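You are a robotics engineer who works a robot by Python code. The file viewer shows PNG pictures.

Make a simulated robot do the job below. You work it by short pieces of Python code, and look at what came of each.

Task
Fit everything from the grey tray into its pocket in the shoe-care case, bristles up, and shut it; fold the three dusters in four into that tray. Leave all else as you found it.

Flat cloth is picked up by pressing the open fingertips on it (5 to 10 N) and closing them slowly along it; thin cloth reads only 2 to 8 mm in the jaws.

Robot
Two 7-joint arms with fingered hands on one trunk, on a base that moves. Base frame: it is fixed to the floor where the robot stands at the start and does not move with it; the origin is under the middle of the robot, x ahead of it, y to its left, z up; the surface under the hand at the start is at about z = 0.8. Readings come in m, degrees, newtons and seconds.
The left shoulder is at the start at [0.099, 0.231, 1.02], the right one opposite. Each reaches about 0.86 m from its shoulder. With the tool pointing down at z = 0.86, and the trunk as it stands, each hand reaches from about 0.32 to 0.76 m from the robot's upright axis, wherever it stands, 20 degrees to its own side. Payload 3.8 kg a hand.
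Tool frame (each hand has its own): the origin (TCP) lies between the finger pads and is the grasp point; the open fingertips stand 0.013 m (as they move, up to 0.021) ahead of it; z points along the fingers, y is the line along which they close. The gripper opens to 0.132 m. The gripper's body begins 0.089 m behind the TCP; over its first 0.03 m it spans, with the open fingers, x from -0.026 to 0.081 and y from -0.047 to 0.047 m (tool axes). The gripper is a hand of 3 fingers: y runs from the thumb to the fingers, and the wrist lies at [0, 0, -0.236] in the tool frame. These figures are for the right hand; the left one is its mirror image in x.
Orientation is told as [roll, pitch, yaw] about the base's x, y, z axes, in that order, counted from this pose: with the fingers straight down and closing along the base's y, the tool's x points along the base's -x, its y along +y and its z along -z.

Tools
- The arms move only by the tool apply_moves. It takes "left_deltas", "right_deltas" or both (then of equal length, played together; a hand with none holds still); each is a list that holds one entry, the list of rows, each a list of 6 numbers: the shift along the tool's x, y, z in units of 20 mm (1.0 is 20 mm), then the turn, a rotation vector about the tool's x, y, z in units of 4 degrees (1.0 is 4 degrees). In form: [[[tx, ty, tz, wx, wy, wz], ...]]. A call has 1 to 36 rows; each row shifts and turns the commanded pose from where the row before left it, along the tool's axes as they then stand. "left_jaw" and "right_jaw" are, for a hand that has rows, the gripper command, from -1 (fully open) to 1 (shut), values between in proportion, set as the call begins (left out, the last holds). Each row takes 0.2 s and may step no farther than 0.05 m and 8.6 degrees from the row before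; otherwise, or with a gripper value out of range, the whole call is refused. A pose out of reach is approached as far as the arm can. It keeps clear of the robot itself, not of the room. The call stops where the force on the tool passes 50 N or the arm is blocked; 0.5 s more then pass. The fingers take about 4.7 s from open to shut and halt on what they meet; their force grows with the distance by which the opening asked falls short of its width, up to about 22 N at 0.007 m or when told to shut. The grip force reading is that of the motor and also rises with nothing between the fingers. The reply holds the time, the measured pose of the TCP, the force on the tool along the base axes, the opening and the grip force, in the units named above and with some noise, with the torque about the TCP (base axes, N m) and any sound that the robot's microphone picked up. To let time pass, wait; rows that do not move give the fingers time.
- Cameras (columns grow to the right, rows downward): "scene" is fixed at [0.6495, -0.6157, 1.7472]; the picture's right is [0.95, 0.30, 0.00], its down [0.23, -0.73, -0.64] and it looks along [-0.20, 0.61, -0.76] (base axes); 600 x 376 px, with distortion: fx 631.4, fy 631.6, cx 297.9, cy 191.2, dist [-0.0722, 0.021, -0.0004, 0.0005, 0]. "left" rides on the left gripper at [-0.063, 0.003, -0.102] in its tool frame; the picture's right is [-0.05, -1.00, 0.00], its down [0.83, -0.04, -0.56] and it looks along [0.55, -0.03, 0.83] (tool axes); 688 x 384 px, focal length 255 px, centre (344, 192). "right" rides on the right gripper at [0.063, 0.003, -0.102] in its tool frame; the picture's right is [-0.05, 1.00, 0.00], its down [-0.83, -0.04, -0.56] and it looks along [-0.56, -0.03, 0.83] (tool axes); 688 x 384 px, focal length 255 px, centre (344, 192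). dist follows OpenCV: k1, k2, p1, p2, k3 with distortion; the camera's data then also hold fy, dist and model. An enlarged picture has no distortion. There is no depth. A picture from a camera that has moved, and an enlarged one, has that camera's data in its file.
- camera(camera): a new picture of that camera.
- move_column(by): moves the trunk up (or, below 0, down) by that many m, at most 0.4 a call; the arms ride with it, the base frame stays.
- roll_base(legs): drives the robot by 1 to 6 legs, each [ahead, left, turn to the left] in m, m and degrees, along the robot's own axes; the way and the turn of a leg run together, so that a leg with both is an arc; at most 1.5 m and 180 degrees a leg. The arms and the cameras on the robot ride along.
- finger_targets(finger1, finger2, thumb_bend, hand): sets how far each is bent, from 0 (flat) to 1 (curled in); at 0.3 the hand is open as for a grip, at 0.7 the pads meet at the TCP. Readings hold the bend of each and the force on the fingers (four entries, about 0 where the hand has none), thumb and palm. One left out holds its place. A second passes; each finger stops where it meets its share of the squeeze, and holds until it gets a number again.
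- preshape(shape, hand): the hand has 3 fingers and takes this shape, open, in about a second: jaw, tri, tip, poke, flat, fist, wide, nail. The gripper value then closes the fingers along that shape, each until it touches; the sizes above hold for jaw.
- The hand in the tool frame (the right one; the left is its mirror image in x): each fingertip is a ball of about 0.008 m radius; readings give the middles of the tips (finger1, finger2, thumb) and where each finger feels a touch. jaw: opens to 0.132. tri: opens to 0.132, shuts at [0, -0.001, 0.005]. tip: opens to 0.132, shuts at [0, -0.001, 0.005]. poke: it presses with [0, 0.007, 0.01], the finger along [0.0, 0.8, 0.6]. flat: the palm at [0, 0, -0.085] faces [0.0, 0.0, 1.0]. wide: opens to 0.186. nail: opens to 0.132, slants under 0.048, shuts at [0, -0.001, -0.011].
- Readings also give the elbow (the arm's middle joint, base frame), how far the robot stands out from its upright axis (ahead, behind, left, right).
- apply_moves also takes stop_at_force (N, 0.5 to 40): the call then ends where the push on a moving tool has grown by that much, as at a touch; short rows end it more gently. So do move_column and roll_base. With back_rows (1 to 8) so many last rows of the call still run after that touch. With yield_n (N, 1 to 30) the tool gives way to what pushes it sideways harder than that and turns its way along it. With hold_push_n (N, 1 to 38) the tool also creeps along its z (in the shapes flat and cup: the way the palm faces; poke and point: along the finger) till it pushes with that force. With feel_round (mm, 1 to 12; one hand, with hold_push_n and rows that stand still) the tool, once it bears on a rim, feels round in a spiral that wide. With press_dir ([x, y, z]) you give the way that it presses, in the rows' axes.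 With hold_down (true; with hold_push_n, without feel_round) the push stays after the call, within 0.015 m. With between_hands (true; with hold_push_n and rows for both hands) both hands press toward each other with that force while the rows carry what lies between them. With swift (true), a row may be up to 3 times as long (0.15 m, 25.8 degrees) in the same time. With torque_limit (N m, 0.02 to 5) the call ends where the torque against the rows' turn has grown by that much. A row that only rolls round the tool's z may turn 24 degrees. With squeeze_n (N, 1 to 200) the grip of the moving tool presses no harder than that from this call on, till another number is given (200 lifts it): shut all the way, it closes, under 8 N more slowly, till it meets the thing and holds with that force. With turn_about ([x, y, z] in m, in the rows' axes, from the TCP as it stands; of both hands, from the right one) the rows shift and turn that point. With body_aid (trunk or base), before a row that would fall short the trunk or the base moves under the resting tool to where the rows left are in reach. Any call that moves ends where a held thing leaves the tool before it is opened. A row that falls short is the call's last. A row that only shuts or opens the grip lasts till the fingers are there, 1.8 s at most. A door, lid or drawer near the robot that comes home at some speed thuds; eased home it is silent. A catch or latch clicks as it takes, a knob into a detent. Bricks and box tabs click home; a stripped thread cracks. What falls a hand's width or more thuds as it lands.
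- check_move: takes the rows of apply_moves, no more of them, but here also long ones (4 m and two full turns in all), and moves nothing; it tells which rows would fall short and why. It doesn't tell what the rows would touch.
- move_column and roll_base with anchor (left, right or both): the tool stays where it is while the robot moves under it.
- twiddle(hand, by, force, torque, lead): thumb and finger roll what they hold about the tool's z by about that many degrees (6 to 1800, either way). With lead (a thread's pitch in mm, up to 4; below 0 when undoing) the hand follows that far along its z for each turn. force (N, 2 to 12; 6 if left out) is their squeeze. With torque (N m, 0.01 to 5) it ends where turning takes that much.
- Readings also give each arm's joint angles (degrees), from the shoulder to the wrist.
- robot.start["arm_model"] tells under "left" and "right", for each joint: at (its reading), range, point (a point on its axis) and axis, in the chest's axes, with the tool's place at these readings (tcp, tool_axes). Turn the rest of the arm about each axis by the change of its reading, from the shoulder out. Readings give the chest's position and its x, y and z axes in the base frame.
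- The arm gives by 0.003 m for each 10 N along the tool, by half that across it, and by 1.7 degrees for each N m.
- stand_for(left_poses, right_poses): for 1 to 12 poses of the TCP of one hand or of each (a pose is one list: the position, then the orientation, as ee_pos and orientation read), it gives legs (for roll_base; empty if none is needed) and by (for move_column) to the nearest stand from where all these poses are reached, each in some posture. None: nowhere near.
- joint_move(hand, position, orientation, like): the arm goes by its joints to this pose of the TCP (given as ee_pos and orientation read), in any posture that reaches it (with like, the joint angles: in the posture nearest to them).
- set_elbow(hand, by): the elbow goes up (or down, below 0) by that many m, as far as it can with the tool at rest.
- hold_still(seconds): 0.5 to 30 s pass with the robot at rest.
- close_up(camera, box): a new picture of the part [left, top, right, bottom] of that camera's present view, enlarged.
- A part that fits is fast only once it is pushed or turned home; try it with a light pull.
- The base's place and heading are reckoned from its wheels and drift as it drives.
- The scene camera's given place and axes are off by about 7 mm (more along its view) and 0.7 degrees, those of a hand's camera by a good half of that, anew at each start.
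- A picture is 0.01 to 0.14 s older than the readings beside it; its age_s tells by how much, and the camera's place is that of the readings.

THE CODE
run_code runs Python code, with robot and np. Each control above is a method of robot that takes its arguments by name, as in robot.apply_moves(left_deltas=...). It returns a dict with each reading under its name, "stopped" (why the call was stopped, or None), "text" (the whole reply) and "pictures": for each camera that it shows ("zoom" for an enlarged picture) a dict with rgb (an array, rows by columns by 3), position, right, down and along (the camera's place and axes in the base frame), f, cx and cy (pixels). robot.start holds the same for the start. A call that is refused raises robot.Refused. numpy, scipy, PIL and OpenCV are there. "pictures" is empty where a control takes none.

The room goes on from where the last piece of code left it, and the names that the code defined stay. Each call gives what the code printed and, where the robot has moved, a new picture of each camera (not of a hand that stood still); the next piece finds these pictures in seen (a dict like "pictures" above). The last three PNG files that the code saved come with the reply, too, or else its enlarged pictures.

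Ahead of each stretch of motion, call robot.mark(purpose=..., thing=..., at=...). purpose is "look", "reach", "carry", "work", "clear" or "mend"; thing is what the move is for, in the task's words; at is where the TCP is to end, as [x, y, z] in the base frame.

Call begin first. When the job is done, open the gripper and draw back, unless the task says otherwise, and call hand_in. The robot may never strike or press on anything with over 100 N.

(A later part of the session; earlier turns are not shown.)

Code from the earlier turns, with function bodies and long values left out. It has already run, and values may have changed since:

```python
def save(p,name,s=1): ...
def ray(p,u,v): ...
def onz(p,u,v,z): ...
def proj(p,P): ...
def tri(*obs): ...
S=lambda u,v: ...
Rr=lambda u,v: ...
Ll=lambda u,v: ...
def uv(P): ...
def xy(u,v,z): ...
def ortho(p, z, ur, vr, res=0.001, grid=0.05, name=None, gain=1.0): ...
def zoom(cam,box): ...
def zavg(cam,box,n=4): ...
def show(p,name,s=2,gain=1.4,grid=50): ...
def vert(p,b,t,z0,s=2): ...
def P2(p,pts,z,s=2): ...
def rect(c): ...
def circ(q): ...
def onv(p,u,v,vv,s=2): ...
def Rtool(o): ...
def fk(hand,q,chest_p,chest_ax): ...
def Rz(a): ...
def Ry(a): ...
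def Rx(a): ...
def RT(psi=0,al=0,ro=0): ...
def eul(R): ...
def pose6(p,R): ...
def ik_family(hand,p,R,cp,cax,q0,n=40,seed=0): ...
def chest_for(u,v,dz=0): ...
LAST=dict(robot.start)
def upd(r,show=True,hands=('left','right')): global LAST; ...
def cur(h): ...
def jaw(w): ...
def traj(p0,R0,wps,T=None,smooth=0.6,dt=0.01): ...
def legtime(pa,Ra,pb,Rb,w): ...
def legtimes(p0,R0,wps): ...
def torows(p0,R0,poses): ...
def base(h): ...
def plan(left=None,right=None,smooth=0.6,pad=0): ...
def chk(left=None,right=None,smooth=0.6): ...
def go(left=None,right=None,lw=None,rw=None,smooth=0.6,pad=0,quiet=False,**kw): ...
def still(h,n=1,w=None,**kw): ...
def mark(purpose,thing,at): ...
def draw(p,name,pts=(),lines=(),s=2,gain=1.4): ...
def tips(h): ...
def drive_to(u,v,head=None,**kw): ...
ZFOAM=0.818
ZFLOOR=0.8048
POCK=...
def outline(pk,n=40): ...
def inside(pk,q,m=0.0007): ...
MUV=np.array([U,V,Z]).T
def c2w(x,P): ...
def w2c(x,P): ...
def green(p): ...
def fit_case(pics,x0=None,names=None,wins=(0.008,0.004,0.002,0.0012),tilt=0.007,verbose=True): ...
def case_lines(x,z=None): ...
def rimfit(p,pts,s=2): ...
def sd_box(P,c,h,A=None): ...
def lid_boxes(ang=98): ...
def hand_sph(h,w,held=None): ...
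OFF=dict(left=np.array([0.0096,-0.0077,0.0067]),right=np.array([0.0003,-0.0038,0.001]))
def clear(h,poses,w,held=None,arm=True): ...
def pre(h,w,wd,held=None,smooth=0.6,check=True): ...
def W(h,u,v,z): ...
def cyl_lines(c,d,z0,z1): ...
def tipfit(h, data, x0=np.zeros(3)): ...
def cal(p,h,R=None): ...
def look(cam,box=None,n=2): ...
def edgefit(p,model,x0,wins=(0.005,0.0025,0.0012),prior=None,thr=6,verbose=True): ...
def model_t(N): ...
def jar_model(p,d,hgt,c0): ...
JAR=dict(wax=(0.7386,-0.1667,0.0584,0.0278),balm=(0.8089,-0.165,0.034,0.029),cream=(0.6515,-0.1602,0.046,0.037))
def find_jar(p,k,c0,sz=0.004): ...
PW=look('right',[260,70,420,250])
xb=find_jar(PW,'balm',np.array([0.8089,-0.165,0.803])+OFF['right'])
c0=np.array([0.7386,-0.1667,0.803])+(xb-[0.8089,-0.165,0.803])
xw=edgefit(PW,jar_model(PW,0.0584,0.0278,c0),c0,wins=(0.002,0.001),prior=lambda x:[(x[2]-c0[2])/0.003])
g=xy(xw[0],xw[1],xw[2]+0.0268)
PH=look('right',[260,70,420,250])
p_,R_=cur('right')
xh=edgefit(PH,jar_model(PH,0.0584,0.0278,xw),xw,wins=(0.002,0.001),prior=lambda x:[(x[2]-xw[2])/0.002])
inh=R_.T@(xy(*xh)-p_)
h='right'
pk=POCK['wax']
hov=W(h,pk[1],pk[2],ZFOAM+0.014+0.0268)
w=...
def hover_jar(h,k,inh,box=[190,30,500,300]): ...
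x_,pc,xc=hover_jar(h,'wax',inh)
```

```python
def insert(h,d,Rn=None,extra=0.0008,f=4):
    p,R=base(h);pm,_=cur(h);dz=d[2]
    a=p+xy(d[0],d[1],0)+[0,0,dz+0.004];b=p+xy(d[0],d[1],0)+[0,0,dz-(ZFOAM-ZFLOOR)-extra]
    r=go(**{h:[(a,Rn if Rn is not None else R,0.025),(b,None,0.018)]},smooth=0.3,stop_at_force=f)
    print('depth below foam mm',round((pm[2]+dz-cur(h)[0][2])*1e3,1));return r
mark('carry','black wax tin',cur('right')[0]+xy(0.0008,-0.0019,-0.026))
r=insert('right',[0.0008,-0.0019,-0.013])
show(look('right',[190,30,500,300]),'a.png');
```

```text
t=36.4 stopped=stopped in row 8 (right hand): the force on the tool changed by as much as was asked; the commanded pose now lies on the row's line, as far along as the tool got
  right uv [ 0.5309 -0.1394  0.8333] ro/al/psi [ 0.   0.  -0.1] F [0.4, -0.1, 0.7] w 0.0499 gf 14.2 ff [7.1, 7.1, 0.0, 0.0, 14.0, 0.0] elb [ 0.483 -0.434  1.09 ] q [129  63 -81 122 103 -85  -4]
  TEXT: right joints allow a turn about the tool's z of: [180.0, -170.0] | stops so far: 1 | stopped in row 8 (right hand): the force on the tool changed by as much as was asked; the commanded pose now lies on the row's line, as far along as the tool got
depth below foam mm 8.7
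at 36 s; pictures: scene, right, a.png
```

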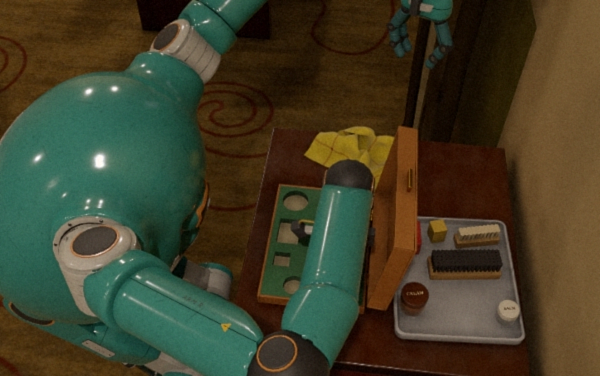

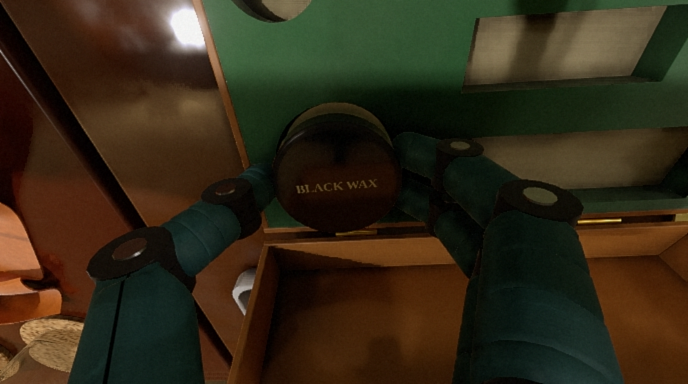

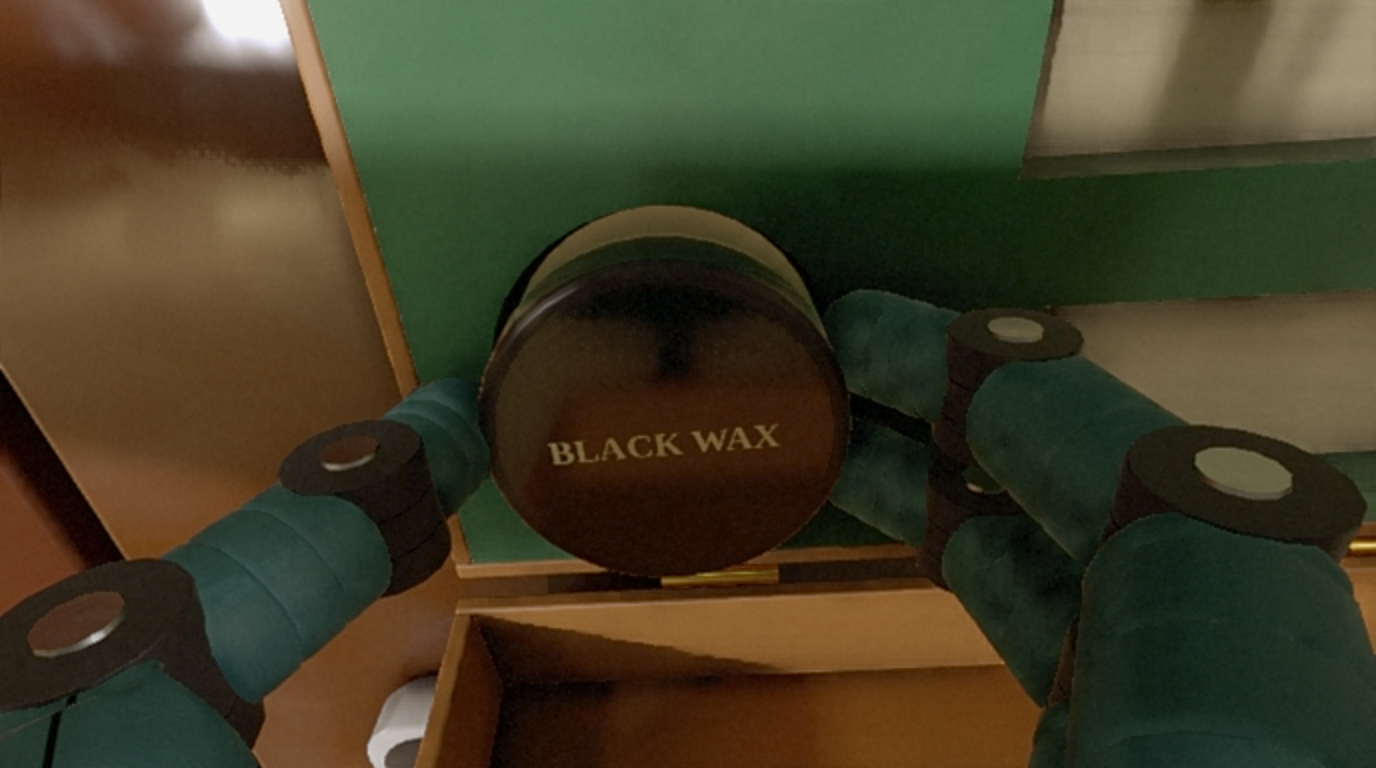

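```python
h='right';p_,R_=cur(h)
mark('clear','black wax tin',p_+[0,0,0.05])
r=still(h,1,w=0.07)
Rb=RT(0,-11)
def grip_pose(c,hc,R): return xy(c[0],c[1],c[2]+hc)-0.005*R[:,2]
g=grip_pose(xb,0.0225,Rb)
w=[(p_+[0,0,0.045],None,0.1),(W(h,0.535,-0.275,0.905),RT(5,-2)),(W(h,0.70,-0.282,0.91),RT(12,-8)),(g+xy(-0.01,-0.01,0.06),Rb),(g+[0,0,0.03],Rb,0.1)]
pre(h,w,0.06)
mark('reach','balm jar',g)
r=go(right=w[:1],smooth=0.3) if False else None
r=go(right=w)
PB=look(h,[240,60,450,260]);xb2=edgefit(PB,jar_model(PB,*JAR['balm'][2:],xb),xb,wins=(0.003,0.0012),prior=lambda x:[(x[2]-xb[2])/0.003])
draw(PB,'a.png',pts=tips(h),lines=cyl_lines(xb2,0.034,xb2[2],xb2[2]+0.029));show(look('scene',[255,225,405,320]),'b.png');
```

```text
t=37.6 stopped=None
  right uv [ 0.531  -0.1394  0.833 ] ro/al/psi [ 0.   0.  -0.1] F [0.1, -0.1, -0.2] w 0.0694 gf 0.1 ff [0.1, 0.0, 0.0, 0.1, 0.0, 0.1] elb [ 0.483 -0.434  1.09 ] q [129  63 -81 122 103 -85  -4]
  TEXT: right joints allow a turn about the tool's z of: [180.0, -170.0] | stops so far: 1
{'lid': (0.019, 4, (-0.03, 0.0, -0.09)), 'wall': (0.01, 19, (-0.03, 0.0, -0.09)), 'glass': (0.043, 11, (0.0, -0.04, -0.02)), 'forearm': (0.055, 0, [0.48, -0.43, 1.09]), 'reach': 0.571}
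20 rows: every row is in reach
right fingertips at the last pose, as now bent (base frame): [[0.808, 0.02, 0.853], [0.831, 0.023, 0.858], [0.835, -0.064, 0.857]]
t=41.9 stopped=None
  right uv [ 0.8094 -0.1691  0.8599] ro/al/psi [ -0.  -11.    0.1] F [0.1, 0.1, 0.0] w 0.0696 gf 0.1 ff [0.0, 0.0, 0.0, 0.1, 0.1, 0.0] elb [ 0.523 -0.343  1.065] q [127  44 -80  58  92 -86 -49]
  TEXT: right joints allow a turn about the tool's z of: [220.0, -120.0] | stops so far: 1
edgefit [ 0.8104 -0.1706  0.8032] n 50 inl 48 med 0.05
at 42 s; pictures: scene, right, a.png, b.png
```

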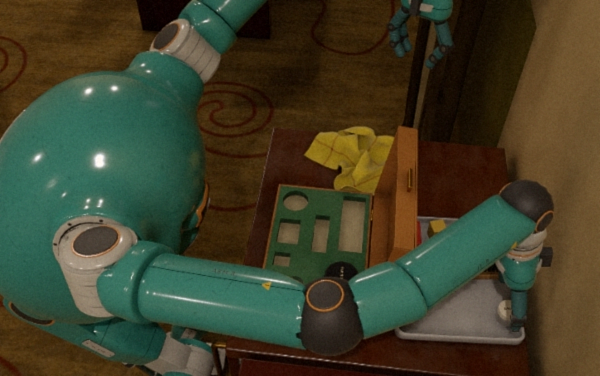

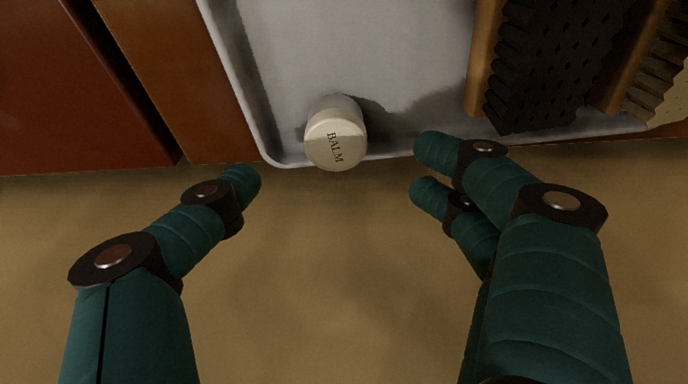

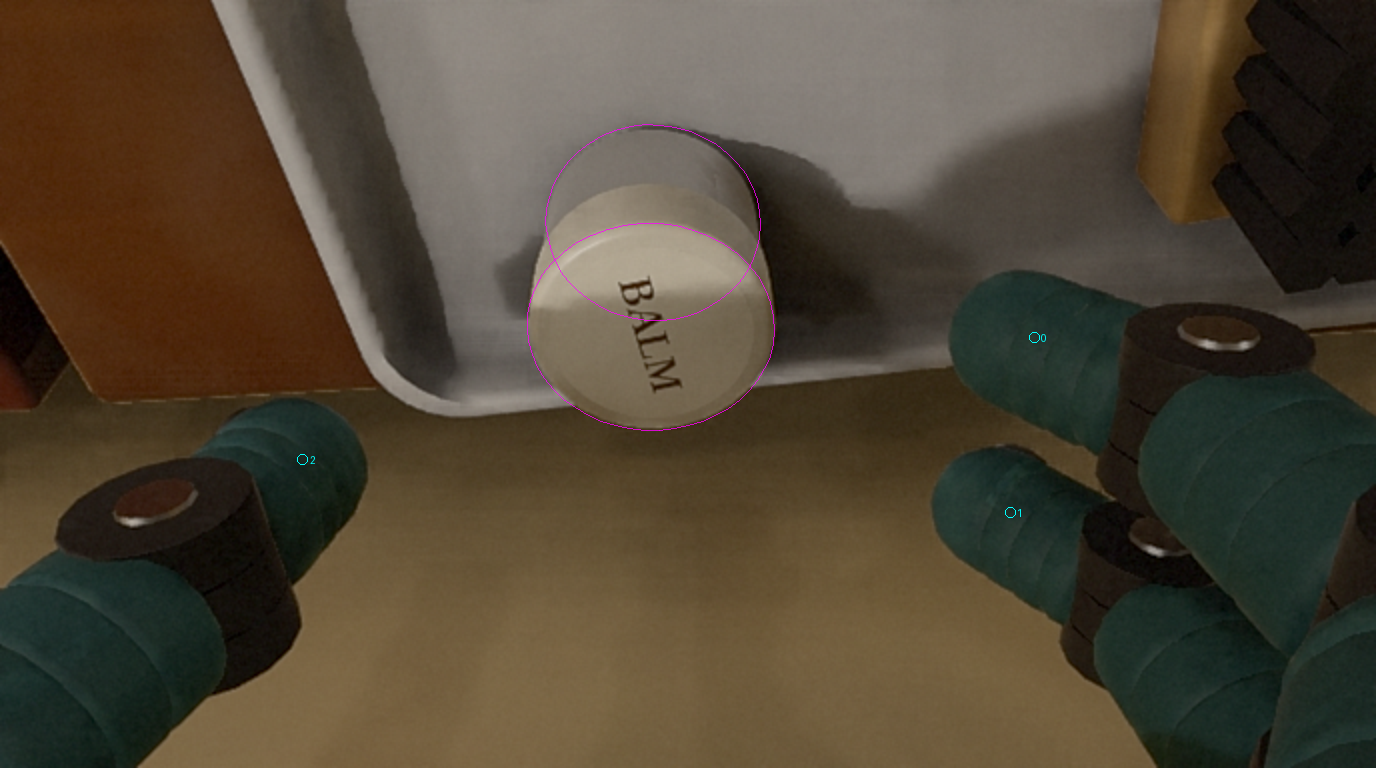

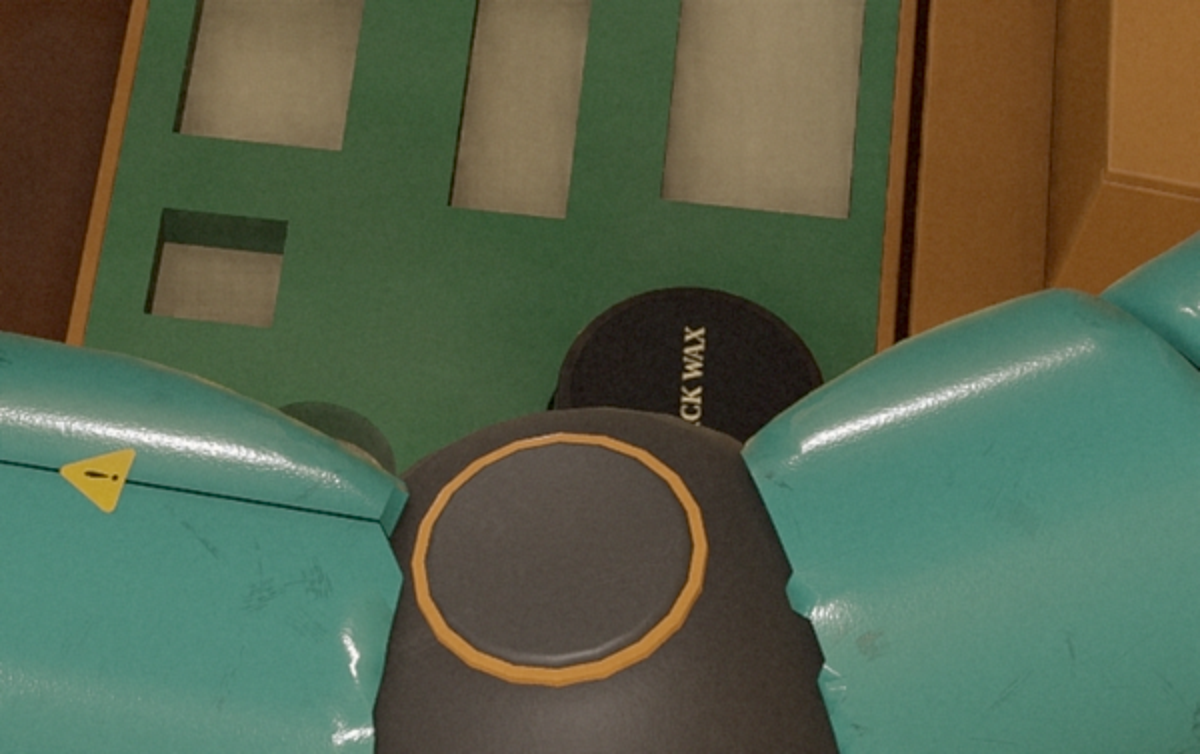

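```python
g=grip_pose(xb2,0.0228,Rb)-0.001*Rb[:,1]
mark('reach','balm jar',g)
r=go(right=[(g,Rb,0.04)],rw=0.048,smooth=0.4)
r=still(h,1,w=0.0,squeeze_n=12);print(LAST['right_fingertips'])
PH=look(h,[260,70,420,250]);p_,R_=cur(h)
xh=edgefit(PH,jar_model(PH,*JAR['balm'][2:],xb2),xb2,wins=(0.003,0.001),prior=lambda x:[(x[2]-xb2[2])/0.001])
inh=R_.T@(xy(*xh)-p_);print('in hand',inh);draw(PH,'b.png',lines=cyl_lines(xh,0.034,xh[2],xh[2]+0.029))
assert 0.02<LAST['right_grip_width']<0.036 and LAST['right_finger forces'][4]>5
OFF['right']=xc[:3].copy();pk=POCK['balm'];Rp=RT(-35,-11)
hov=W(h,pk[1],pk[2],ZFOAM+0.013)-Rp@inh
w=[(g+xy(-0.003,0,0.05),None,0.1),(W(h,0.71,-0.275,0.905),RT(0,-11)),(W(h,0.54,-0.285,0.905),RT(-12,-11)),(W(h,0.468,-0.20,0.895),RT(-28,-11)),(hov+[0,0,0.015],Rp,0.12),(hov,Rp,0.05)]
pre(h,w,0.03)
mark('carry','balm jar',hov-[0,0,0.024])
r=go(right=w)
x_,pc,xc=hover_jar(h,'balm',inh)
```

```text
t=43.4 stopped=None
  right uv [ 0.8094 -0.1712  0.8315] ro/al/psi [  0.1 -11.    0.1] F [-0.2, 0.2, 0.0] w 0.0484 gf 0.1 ff [0.0, 0.0, 0.0, 0.0, 0.0, 0.0] elb [ 0.523 -0.348  1.055] q [126  45 -82  60  92 -82 -48]
  TEXT: right joints allow a turn about the tool's z of: [220.0, -120.0] | stops so far: 1
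t=45.1 stopped=None
  right uv [ 0.8093 -0.1713  0.8317] ro/al/psi [  0.1 -11.    0.1] F [0.0, 0.2, 0.1] w 0.027 gf 11.5 ff [4.8, 4.9, 0.0, 0.0, 9.7, 0.1] elb [ 0.523 -0.348  1.055] q [126  45 -82  60  92 -82 -48]
  TEXT: right joints allow a turn about the tool's z of: [220.0, -120.0] | stops so far: 1
[[0.0116, 0.0222, 0.0044], [-0.0127, 0.0214, 0.0049], [0.0003, -0.0201, 0.0034]]
edgefit [ 0.8101 -0.17    0.8031] n 52 inl 47 med 0.06
in hand [0.0047 0.0012 0.0283]
{'lid': (0.034, 9, (0.01, 0.05, -0.04)), 'wall': (0.011, 0, (-0.03, 0.0, -0.09)), 'glass': (0.054, 8, (0.0, -0.05, -0.04)), 'forearm': (0.045, 0, [0.52, -0.35, 1.06]), 'reach': 0.569}
21 rows: every row is in reach
right fingertips at the last pose, as now bent (base frame): [[0.471, -0.05, 0.85], [0.493, -0.059, 0.855], [0.465, -0.093, 0.853]]
t=49.6 stopped=None
  right uv [ 0.4505 -0.1576  0.8572] ro/al/psi [  0.  -11.2 -34.7] F [0.0, 0.1, -0.1] w 0.0269 gf 11.8 ff [5.0, 4.9, 0.1, 0.0, 10.0, 0.1] elb [ 0.476 -0.422  1.129] q [137  62 -79 142 103 -89  53]
  TEXT: right joints allow a turn about the tool's z of: [120.0, -230.0] | stops so far: 1
edgefit [ 0.4524 -0.1576  0.8288] n 51 inl 44 med 0.09
case fit: d(mm) [ 5.5 -2.6 -3.8] rot(deg) [-0.27 -0.54  0.56] n 170 inl 127 med mm 0.28
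thing [ 0.4524 -0.1576  0.8288] pred [ 0.452  -0.1571  0.8286] pocket [ 0.454  -0.1582  0.8144] move [ 0.0016 -0.0006 -0.0145]
at 50 s; pictures: scene, right, b.png, a.png
```

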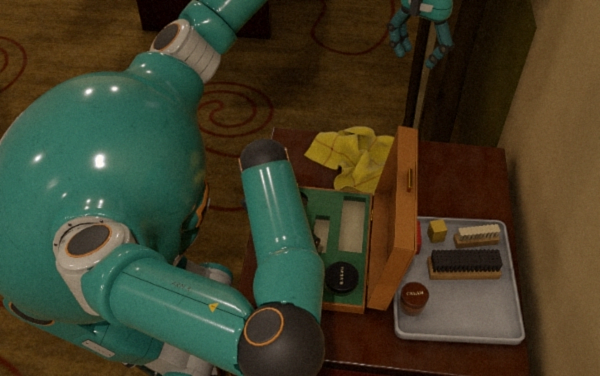

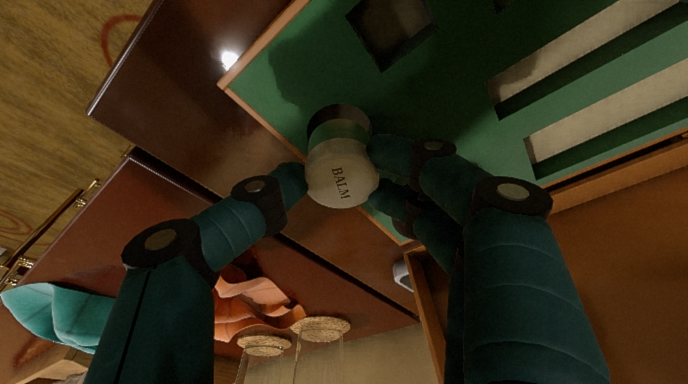

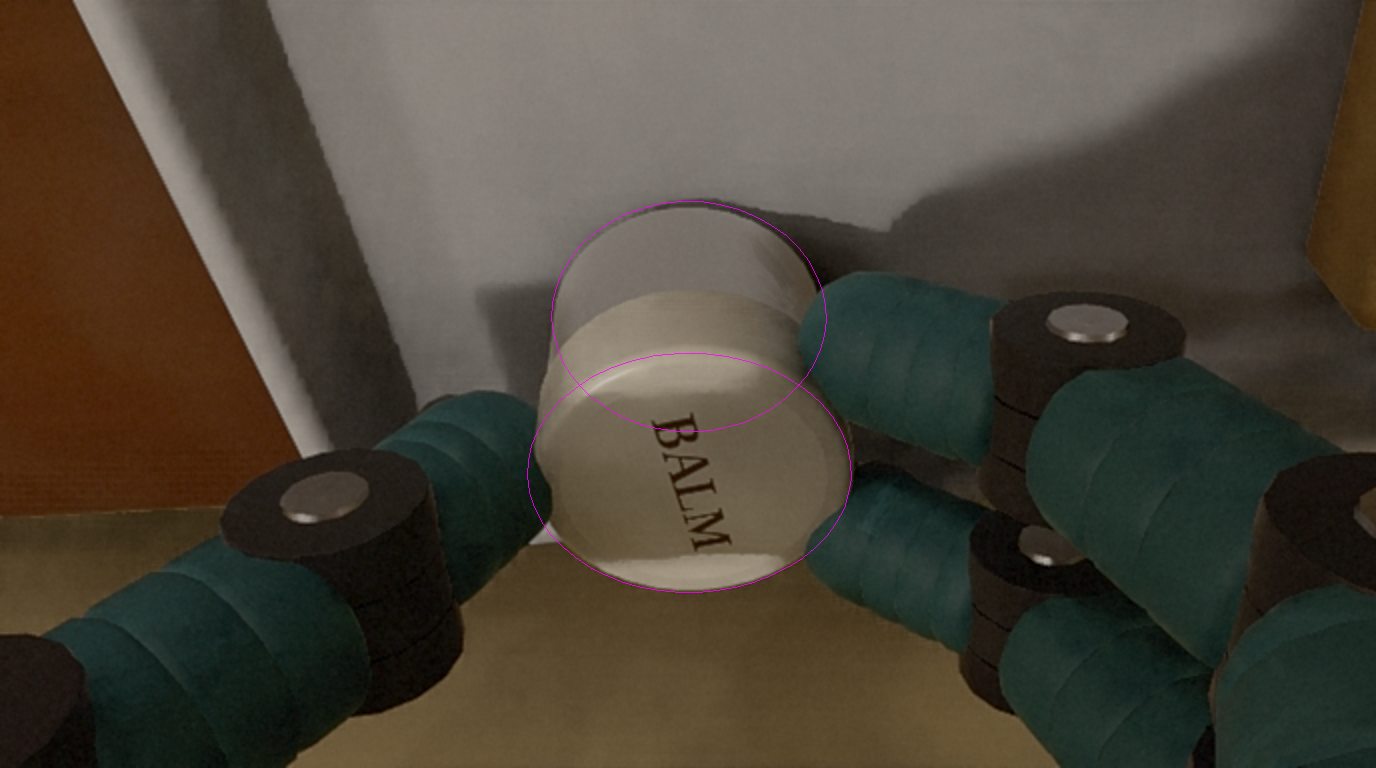

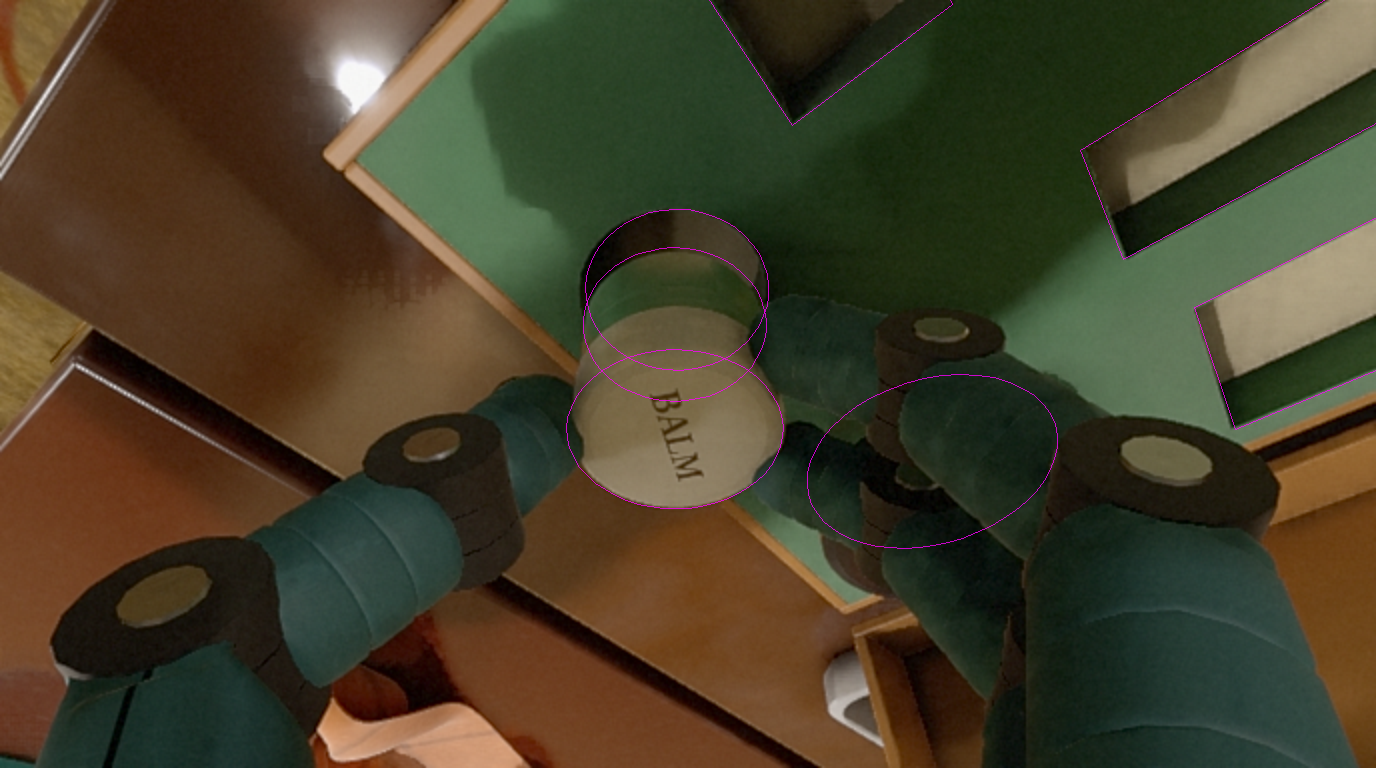

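```python
mark('carry','balm jar',cur(h)[0]+xy(0.0012,-0.0012,-0.025))
r=insert(h,[0.0012,-0.0012,-0.0145],f=3)
show(look(h,[230,60,460,260]),'a.png',s=1.5);
```

```text
t=51.1 stopped=stopped in row 5 (right hand): the force on the tool changed by as much as was asked; the commanded pose now lies on the row's line, as far along as the tool got
  right uv [ 0.452  -0.1584  0.8472] ro/al/psi [  0.1 -11.2 -34.6] F [-1.0, 0.1, 0.1] w 0.027 gf 12.2 ff [5.7, 5.1, 0.0, 0.0, 10.6, 0.1] elb [ 0.479 -0.421  1.122] q [136  62 -80 142 101 -89  53]
  TEXT: right joints allow a turn about the tool's z of: [120.0, -230.0] | stops so far: 1 | stopped in row 5 (right hand): the force on the tool changed by as much as was asked; the commanded pose now lies on the row's line, as far along as the tool got
depth below foam mm -4.5
at 51 s; pictures: scene, right, a.png
```

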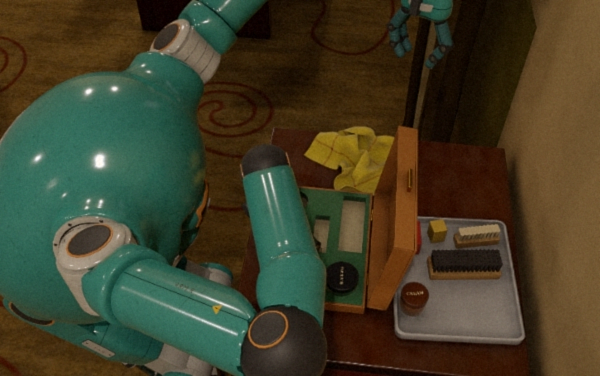

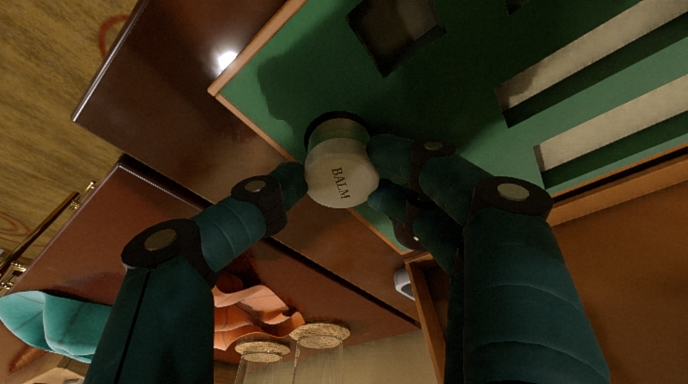

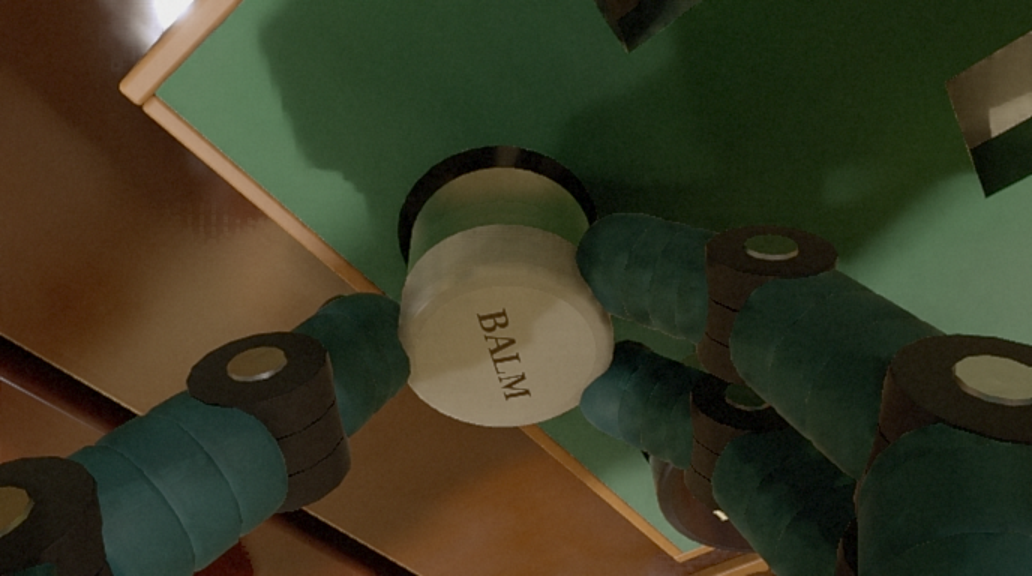

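```python
p=look(h,[285,95,395,215],3);pp,R=cur(h);c0=uv(pp+R@inh)
x=edgefit(p,jar_model(p,*JAR['balm'][2:],c0),c0,wins=(0.001,0.0007),prior=lambda x:[(x[2]-c0[2])/0.001])
cam=uv(p['position']);a0=np.arctan2(c0[1]-cam[1],c0[0]-cam[0]);an=a0+np.pi+np.radians(np.linspace(-65,85,31))
def pm(x):
    N=np.c_[np.cos(an),np.sin(an),0*an];return (x[:3]+N*x[3]/2)@MUV.T,N@MUV.T
for zz in (x[2]-0.0045,x[2]-0.002,x[2]):
    s0=uv(onz(p,*proj(p,xy(0.4536,-0.1588,0.8144)),zz))
    y=edgefit(p,pm,[s0[0],s0[1],zz,0.0369],wins=(0.001,0.0007),prior=lambda q:[(q[2]-zz)/0.00005]);print('  move',y[:3]-x)
pf=look(h);xc=fit_case([pf,look(h,[330,0,688,200])],xc,tilt=0.02);print(uv(c2w(xc,[*POCK['balm'][1:3],ZFOAM])[0]))
draw(p,'a.png',lines=cyl_lines(x,0.034,x[2],x[2]+0.029)+cyl_lines(y,y[3],y[2],y[2]));
```

```text
edgefit [ 0.4536 -0.1581  0.8189] n 48 inl 46 med 0.05
edgefit [ 0.4541 -0.1594  0.8144  0.038 ] n 31 inl 31 med 0.03
  move [ 0.0005 -0.0012 -0.0045]
edgefit [ 0.4527 -0.1583  0.8169  0.0372] n 31 inl 31 med 0.04
  move [-0.0008 -0.0002 -0.002 ]
edgefit [ 0.4517 -0.1575  0.8189  0.0366] n 31 inl 31 med 0.03
  move [-0.0019  0.0007 -0.    ]
case fit: d(mm) [ 4.4 -3.1 -1.9] rot(deg) [-0.01  0.36  0.68] n 196 inl 146 med mm 0.28
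[ 0.4532 -0.1588  0.8163]
at 51 s; pictures: a.png
```

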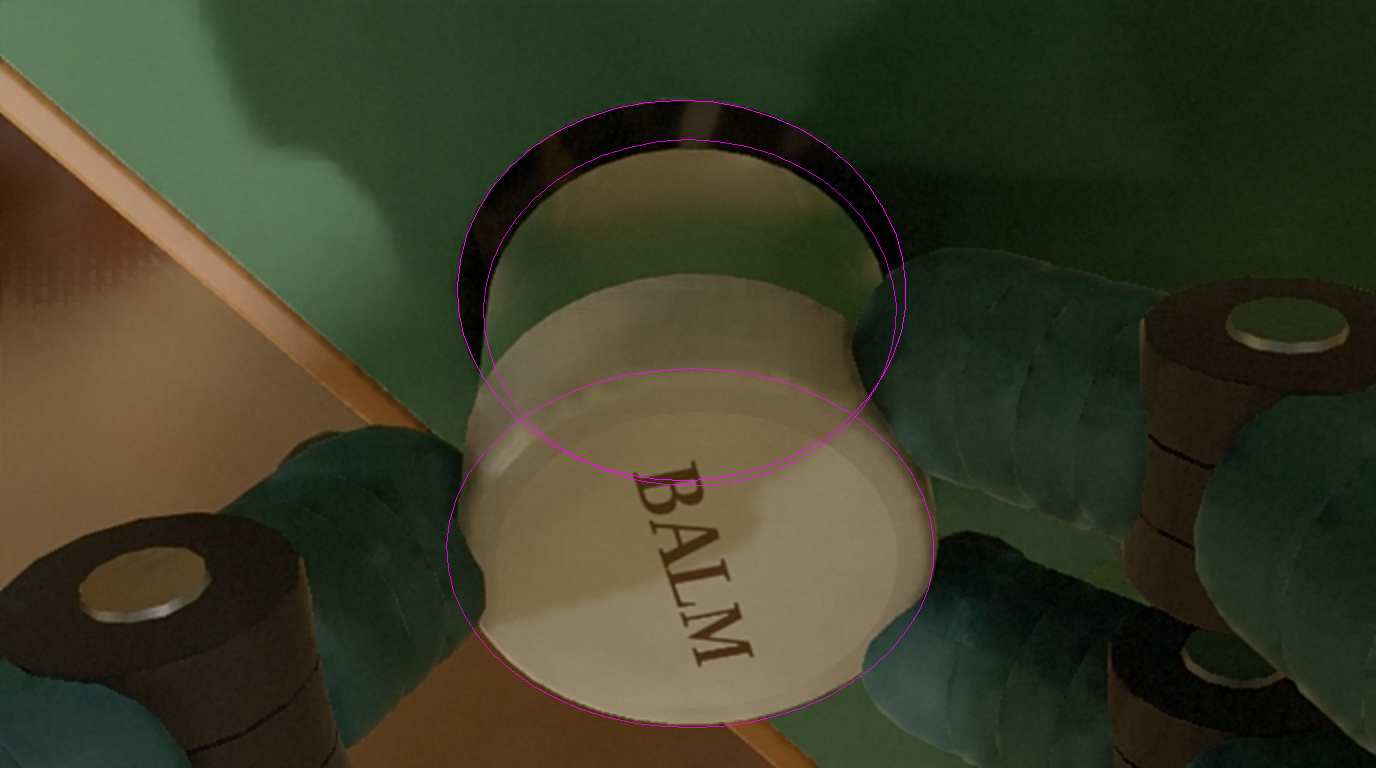

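```python
p_,R_=cur(h);a=p_+xy(-0.0018,0.0005,0.0)
mark('carry','balm jar',a-[0,0,0.012])
r=go(right=[(a,R_,0.02),(a-[0,0,0.0135],None,0.018)],smooth=0.2,stop_at_force=4)
print('down mm',(p_[2]-cur(h)[0][2])*1e3)
show(look(h,[230,60,460,260]),'a.png',s=1.5);
```

```text
t=52.5 stopped=None
  right uv [ 0.4505 -0.1591  0.8357] ro/al/psi [  0.1 -11.2 -34.7] F [0.2, -0.5, 3.2] w 0.0271 gf 11.9 ff [5.9, 5.5, 0.1, 0.1, 11.4, 0.0] elb [ 0.482 -0.42   1.115] q [135  61 -81 143  99 -88  54]
  TEXT: right joints allow a turn about the tool's z of: [120.0, -230.0] | stops so far: 1
down mm 11.499999999999954
at 53 s; pictures: scene, right, a.png
```

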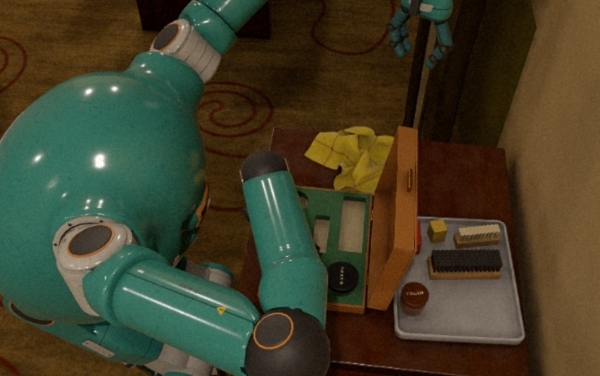

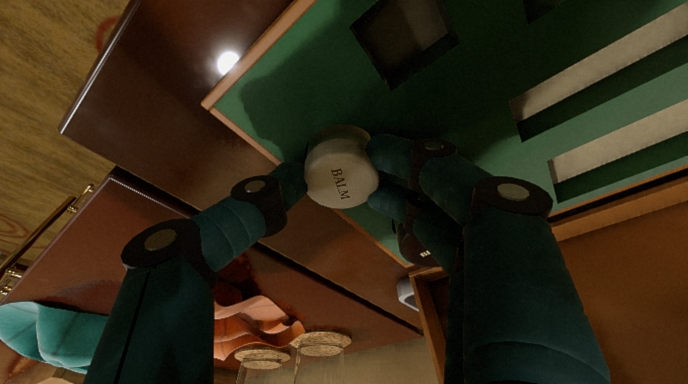

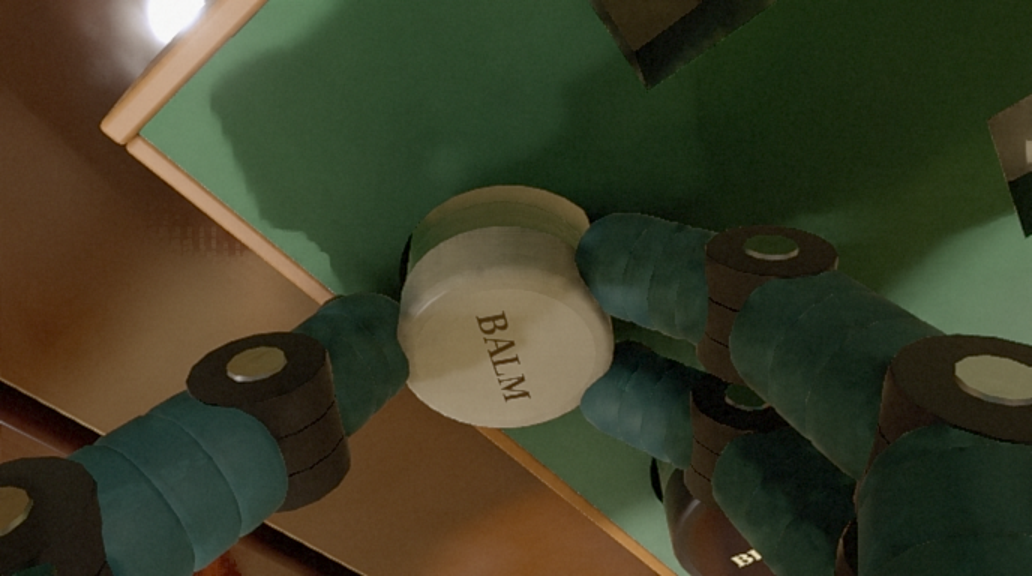

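```python
p_,R_=cur(h);OFF['right']=np.array([0.003,-0.003,0.0012])
mark('clear','balm jar',p_+[0,0,0.05])
r=still(h,1,w=0.046)
Rc=RT(-180,-16);cc=np.array([0.6515,-0.1602,0.803])+[0.0017,-0.0053,0]
g=grip_pose(cc,0.029,Rc)
w=[(p_+[0,0,0.05],None,0.1),(W(h,0.53,-0.27,0.915),RT(-85,-8),0.18,42),(W(h,0.66,-0.285,0.925),RT(-135,-10),0.18,42),(W(h,0.70,-0.225,0.905),RT(-170,-15),0.15,42),(g+xy(0.011,0,0.036),Rc,0.1)]
pre(h,w,0.062)
pre(h,w+[(g,Rc,0.04)],0.062,check=False)
```

```text
t=53.8 stopped=None
  right uv [ 0.4502 -0.1593  0.8344] ro/al/psi [  0.2 -11.1 -34.6] F [-0.6, -1.2, 3.5] w 0.0481 gf 0.0 ff [3.3, 0.0, 0.1, 0.0, 0.0, 0.0] elb [ 0.482 -0.421  1.114] q [134  61 -81 143  98 -88  54]
  TEXT: right joints allow a turn about the tool's z of: [120.0, -230.0] | stops so far: 1
{'lid': (0.004, 11, (0.07, 0.0, -0.11)), 'wall': (0.041, 20, (0.07, 0.0, -0.11)), 'glass': (0.05, 15, (-0.01, 0.04, 0.0)), 'forearm': (0.066, 25, [0.51, -0.37, 1.1]), 'reach': 0.565}
26 rows: every row is in reach
right fingertips at the last pose, as now bent (base frame): [[0.701, -0.076, 0.865], [0.678, -0.078, 0.871], [0.678, -0.013, 0.868]]
{'lid': (0.004, 12, (0.07, 0.0, -0.11)), 'wall': (0.041, 20, (0.07, 0.0, -0.11)), 'glass': (0.051, 15, (-0.01, 0.04, 0.0)), 'forearm': (0.041, 29, [0.51, -0.37, 1.1]), 'reach': 0.565}
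at 54 s; pictures: scene, right
```

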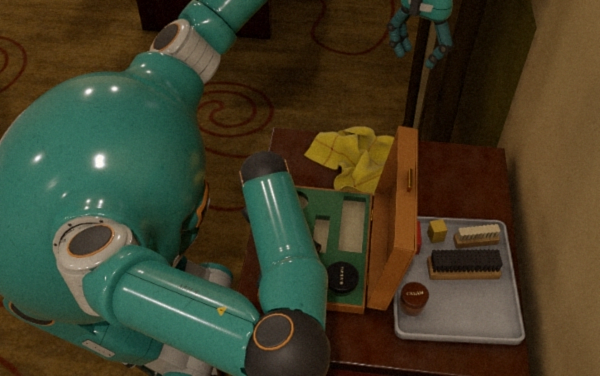

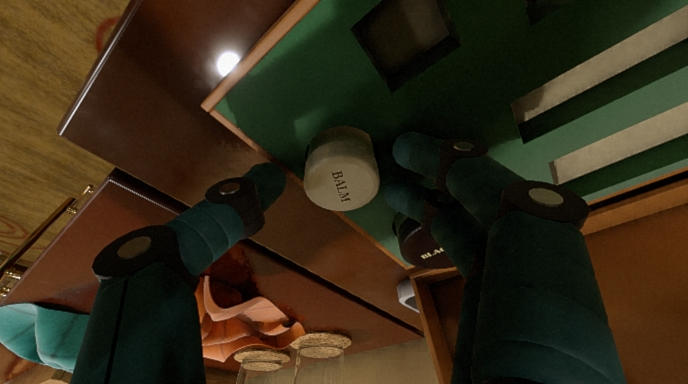

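```python
w=[(p_+[0,0,0.05],None,0.1),(W(h,0.525,-0.295,0.94),RT(-85,-6),0.18,42),(W(h,0.66,-0.305,0.945),RT(-135,-8),0.18,42),(W(h,0.70,-0.23,0.91),RT(-170,-15),0.15,42),(g+xy(0.011,0,0.036),Rc,0.1)]
B,P,rows=plan(right=w);c=clear(h,P[h],0.062);print(c);assert c['lid'][0]>0.014
mark('reach','cream jar',g)
r=go(right=w,rw=0.062)
PB=look(h,[230,50,460,260]);xcr=edgefit(PB,jar_model(PB,*JAR['cream'][2:],cc),cc,wins=(0.003,0.0012),prior=lambda x:[(x[2]-cc[2])/0.002])
draw(PB,'a.png',pts=tips(h),lines=cyl_lines(xcr,0.046,xcr[2],xcr[2]+0.037),s=1.5);show(look('scene',[255,225,405,320]),'b.png',s=1.5);
```

```text
{'lid': (0.014, 26, (-0.03, 0.0, -0.09)), 'wall': (0.041, 20, (0.07, 0.0, -0.11)), 'glass': (0.041, 16, (-0.01, 0.04, 0.0)), 'forearm': (0.066, 26, [0.51, -0.37, 1.1]), 'reach': 0.565}
Traceback (most recent call last):
  File "code37", line 3, in <module>
    B,P,rows=plan(right=w);c=clear(h,P[h],0.062);print(c);assert c['lid'][0]>0.014
                                                                 ^^^^^^^^^^^^^^^^^
AssertionError
at 54 s; pictures: none, as the robot has not moved
```

```python
Rc=RT(-180,-18);g=grip_pose(cc,0.029,Rc);w[-1]=(g+xy(0.012,0,0.036),Rc,0.1)
B,P,rows=plan(right=w);c=clear(h,P[h],0.062);print(c);assert c['lid'][0]>0.012
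mark('reach','cream jar',g)
r=go(right=w,rw=0.062)
PB=look(h,[230,50,460,260]);xcr=edgefit(PB,jar_model(PB,*JAR['cream'][2:],cc),cc,wins=(0.003,0.0012),prior=lambda x:[(x[2]-cc[2])/0.002])
draw(PB,'a.png',pts=tips(h),lines=cyl_lines(xcr,0.046,xcr[2],xcr[2]+0.037),s=1.5);show(look('scene',[255,225,405,320]),'b.png',s=1.5);
```

```text
{'lid': (0.018, 25, (-0.03, 0.0, -0.09)), 'wall': (0.041, 20, (0.07, 0.0, -0.11)), 'glass': (0.041, 16, (-0.01, 0.04, 0.0)), 'forearm': (0.066, 26, [0.51, -0.36, 1.1]), 'reach': 0.566}
t=59.4 stopped=None
  right uv [ 0.6672 -0.1672  0.8722] ro/al/psi [  0.  -18.3 179.8] F [-0.1, -0.2, -0.3] w 0.0618 gf 0.1 ff [0.0, 0.0, 0.1, 0.0, 0.0, 0.0] elb [ 0.512 -0.359  1.097] q [ 134   49  -92   67  121 -101  136]
  TEXT: right joints allow a turn about the tool's z of: [40.0, -310.0] | stops so far: 1
edgefit [ 0.6547 -0.1641  0.8033] n 52 inl 52 med 0.06
at 59 s; pictures: scene, right, a.png, b.png
```

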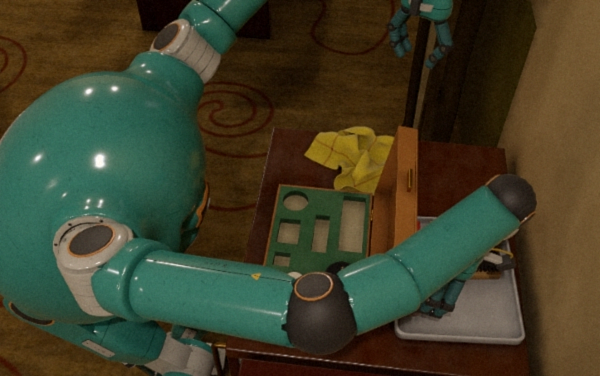

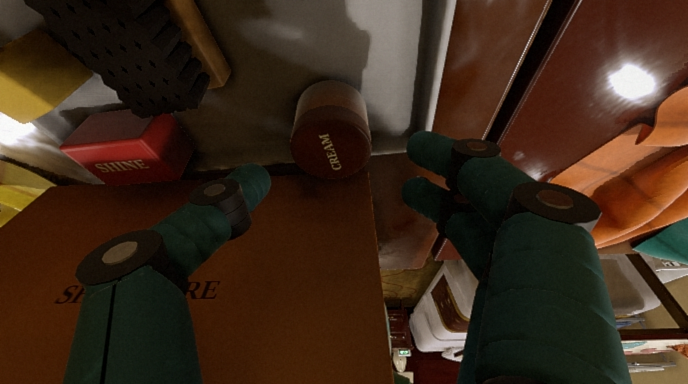

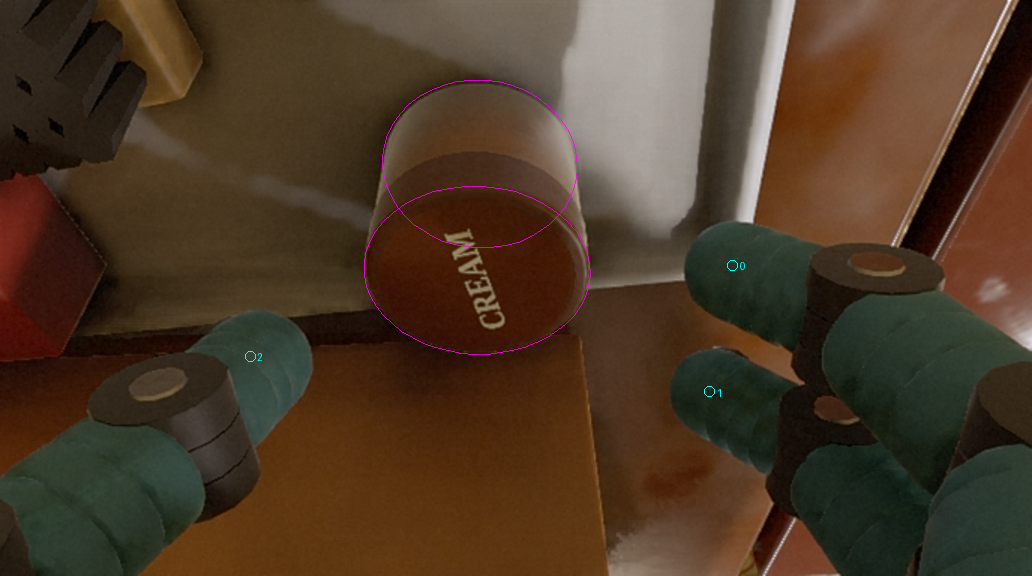

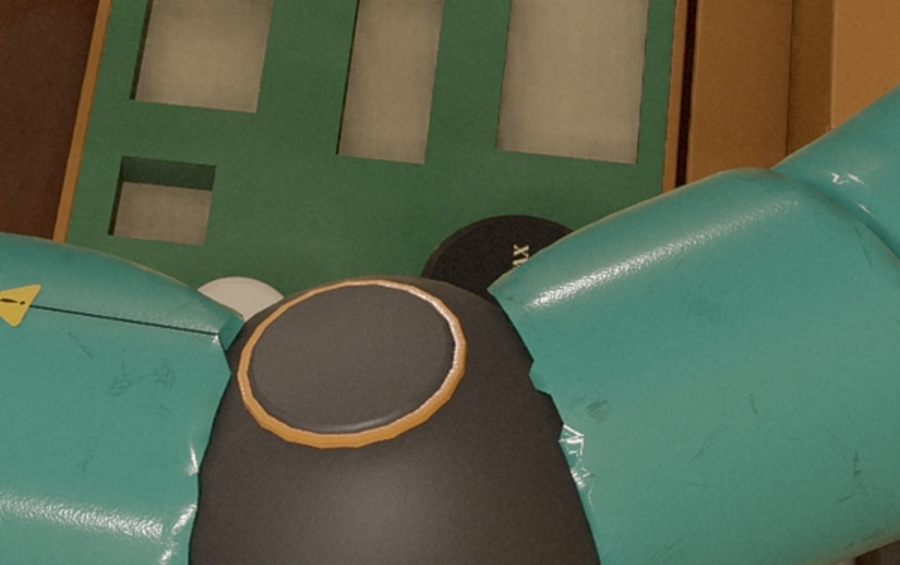

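```python
g=grip_pose(xcr,0.0295,Rc)-0.001*Rc[:,1]
mark('reach','cream jar',g)
r=go(right=[(g,Rc,0.04)],smooth=0.4)
r=still(h,1,w=0.0,squeeze_n=14);print(LAST['right_fingertips'])
PH=look(h,[260,70,420,250]);p_,R_=cur(h)
xh=edgefit(PH,jar_model(PH,*JAR['cream'][2:],xcr),xcr,wins=(0.003,0.001),prior=lambda x:[(x[2]-xcr[2])/0.001])
inh=R_.T@(xy(*xh)-p_);print('in hand',inh);draw(PH,'b.png',lines=cyl_lines(xh,0.046,xh[2],xh[2]+0.037),s=1.3)
assert 0.03<LAST['right_grip_width']<0.048 and LAST['right_finger forces'][4]>5
pk=POCK['cream'];Rp=RT(-60,-18)
hov=W(h,pk[1],pk[2],ZFOAM+0.010)-Rp@inh
w=[(g+xy(0.014,0,0.045),None,0.1),(W(h,0.70,-0.235,0.915),RT(-170,-18)),(W(h,0.645,-0.31,0.955),RT(-140,-18)),(W(h,0.505,-0.295,0.95),RT(-92,-18)),(W(h,0.445,-0.10,0.915),RT(-68,-18)),(hov+[0,0,0.025],Rp,0.16),(hov,Rp,0.06)]
B,P,rows=plan(right=w);c=clear(h,P[h],0.04);print(c);cm=chk(right=w)
```

```text
t=61.3 stopped=None
  right uv [ 0.6559 -0.165   0.8372] ro/al/psi [ -0.1 -18.3 179.8] F [-0.1, 0.1, -0.2] w 0.0618 gf 0.1 ff [0.0, 0.0, 0.0, 0.0, 0.1, 0.0] elb [ 0.512 -0.369  1.082] q [130  50 -92  73 120 -96 139]
  TEXT: right joints allow a turn about the tool's z of: [50.0, -310.0] | stops so far: 1
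t=62.9 stopped=None
  right uv [ 0.6562 -0.165   0.8369] ro/al/psi [ -0.1 -18.3 179.9] F [0.1, 0.0, 0.0] w 0.0384 gf 13.7 ff [6.2, 5.8, 0.0, 0.0, 12.0, 0.1] elb [ 0.513 -0.37   1.082] q [130  50 -92  73 120 -96 139]
  TEXT: right joints allow a turn about the tool's z of: [50.0, -310.0] | stops so far: 1
[[0.0115, 0.0287, 0.0049], [-0.012, 0.0265, 0.0055], [0.0001, -0.0272, 0.0045]]
edgefit [ 0.6549 -0.1668  0.8035] n 52 inl 49 med 0.07
in hand [0.0092 0.0019 0.0321]
{'lid': (0.013, 0, (-0.03, 0.0, -0.09)), 'wall': (0.035, 5, (0.0, 0.0, -0.24)), 'glass': (0.057, 9, (-0.01, 0.03, 0.0)), 'forearm': (0.039, 0, [0.51, -0.37, 1.08]), 'reach': 0.575}
31 rows: every row is in reach
right fingertips at the last pose, as now bent (base frame): [[0.432, 0.129, 0.854], [0.446, 0.111, 0.862], [0.397, 0.086, 0.859]]
at 63 s; pictures: scene, right, b.png
```

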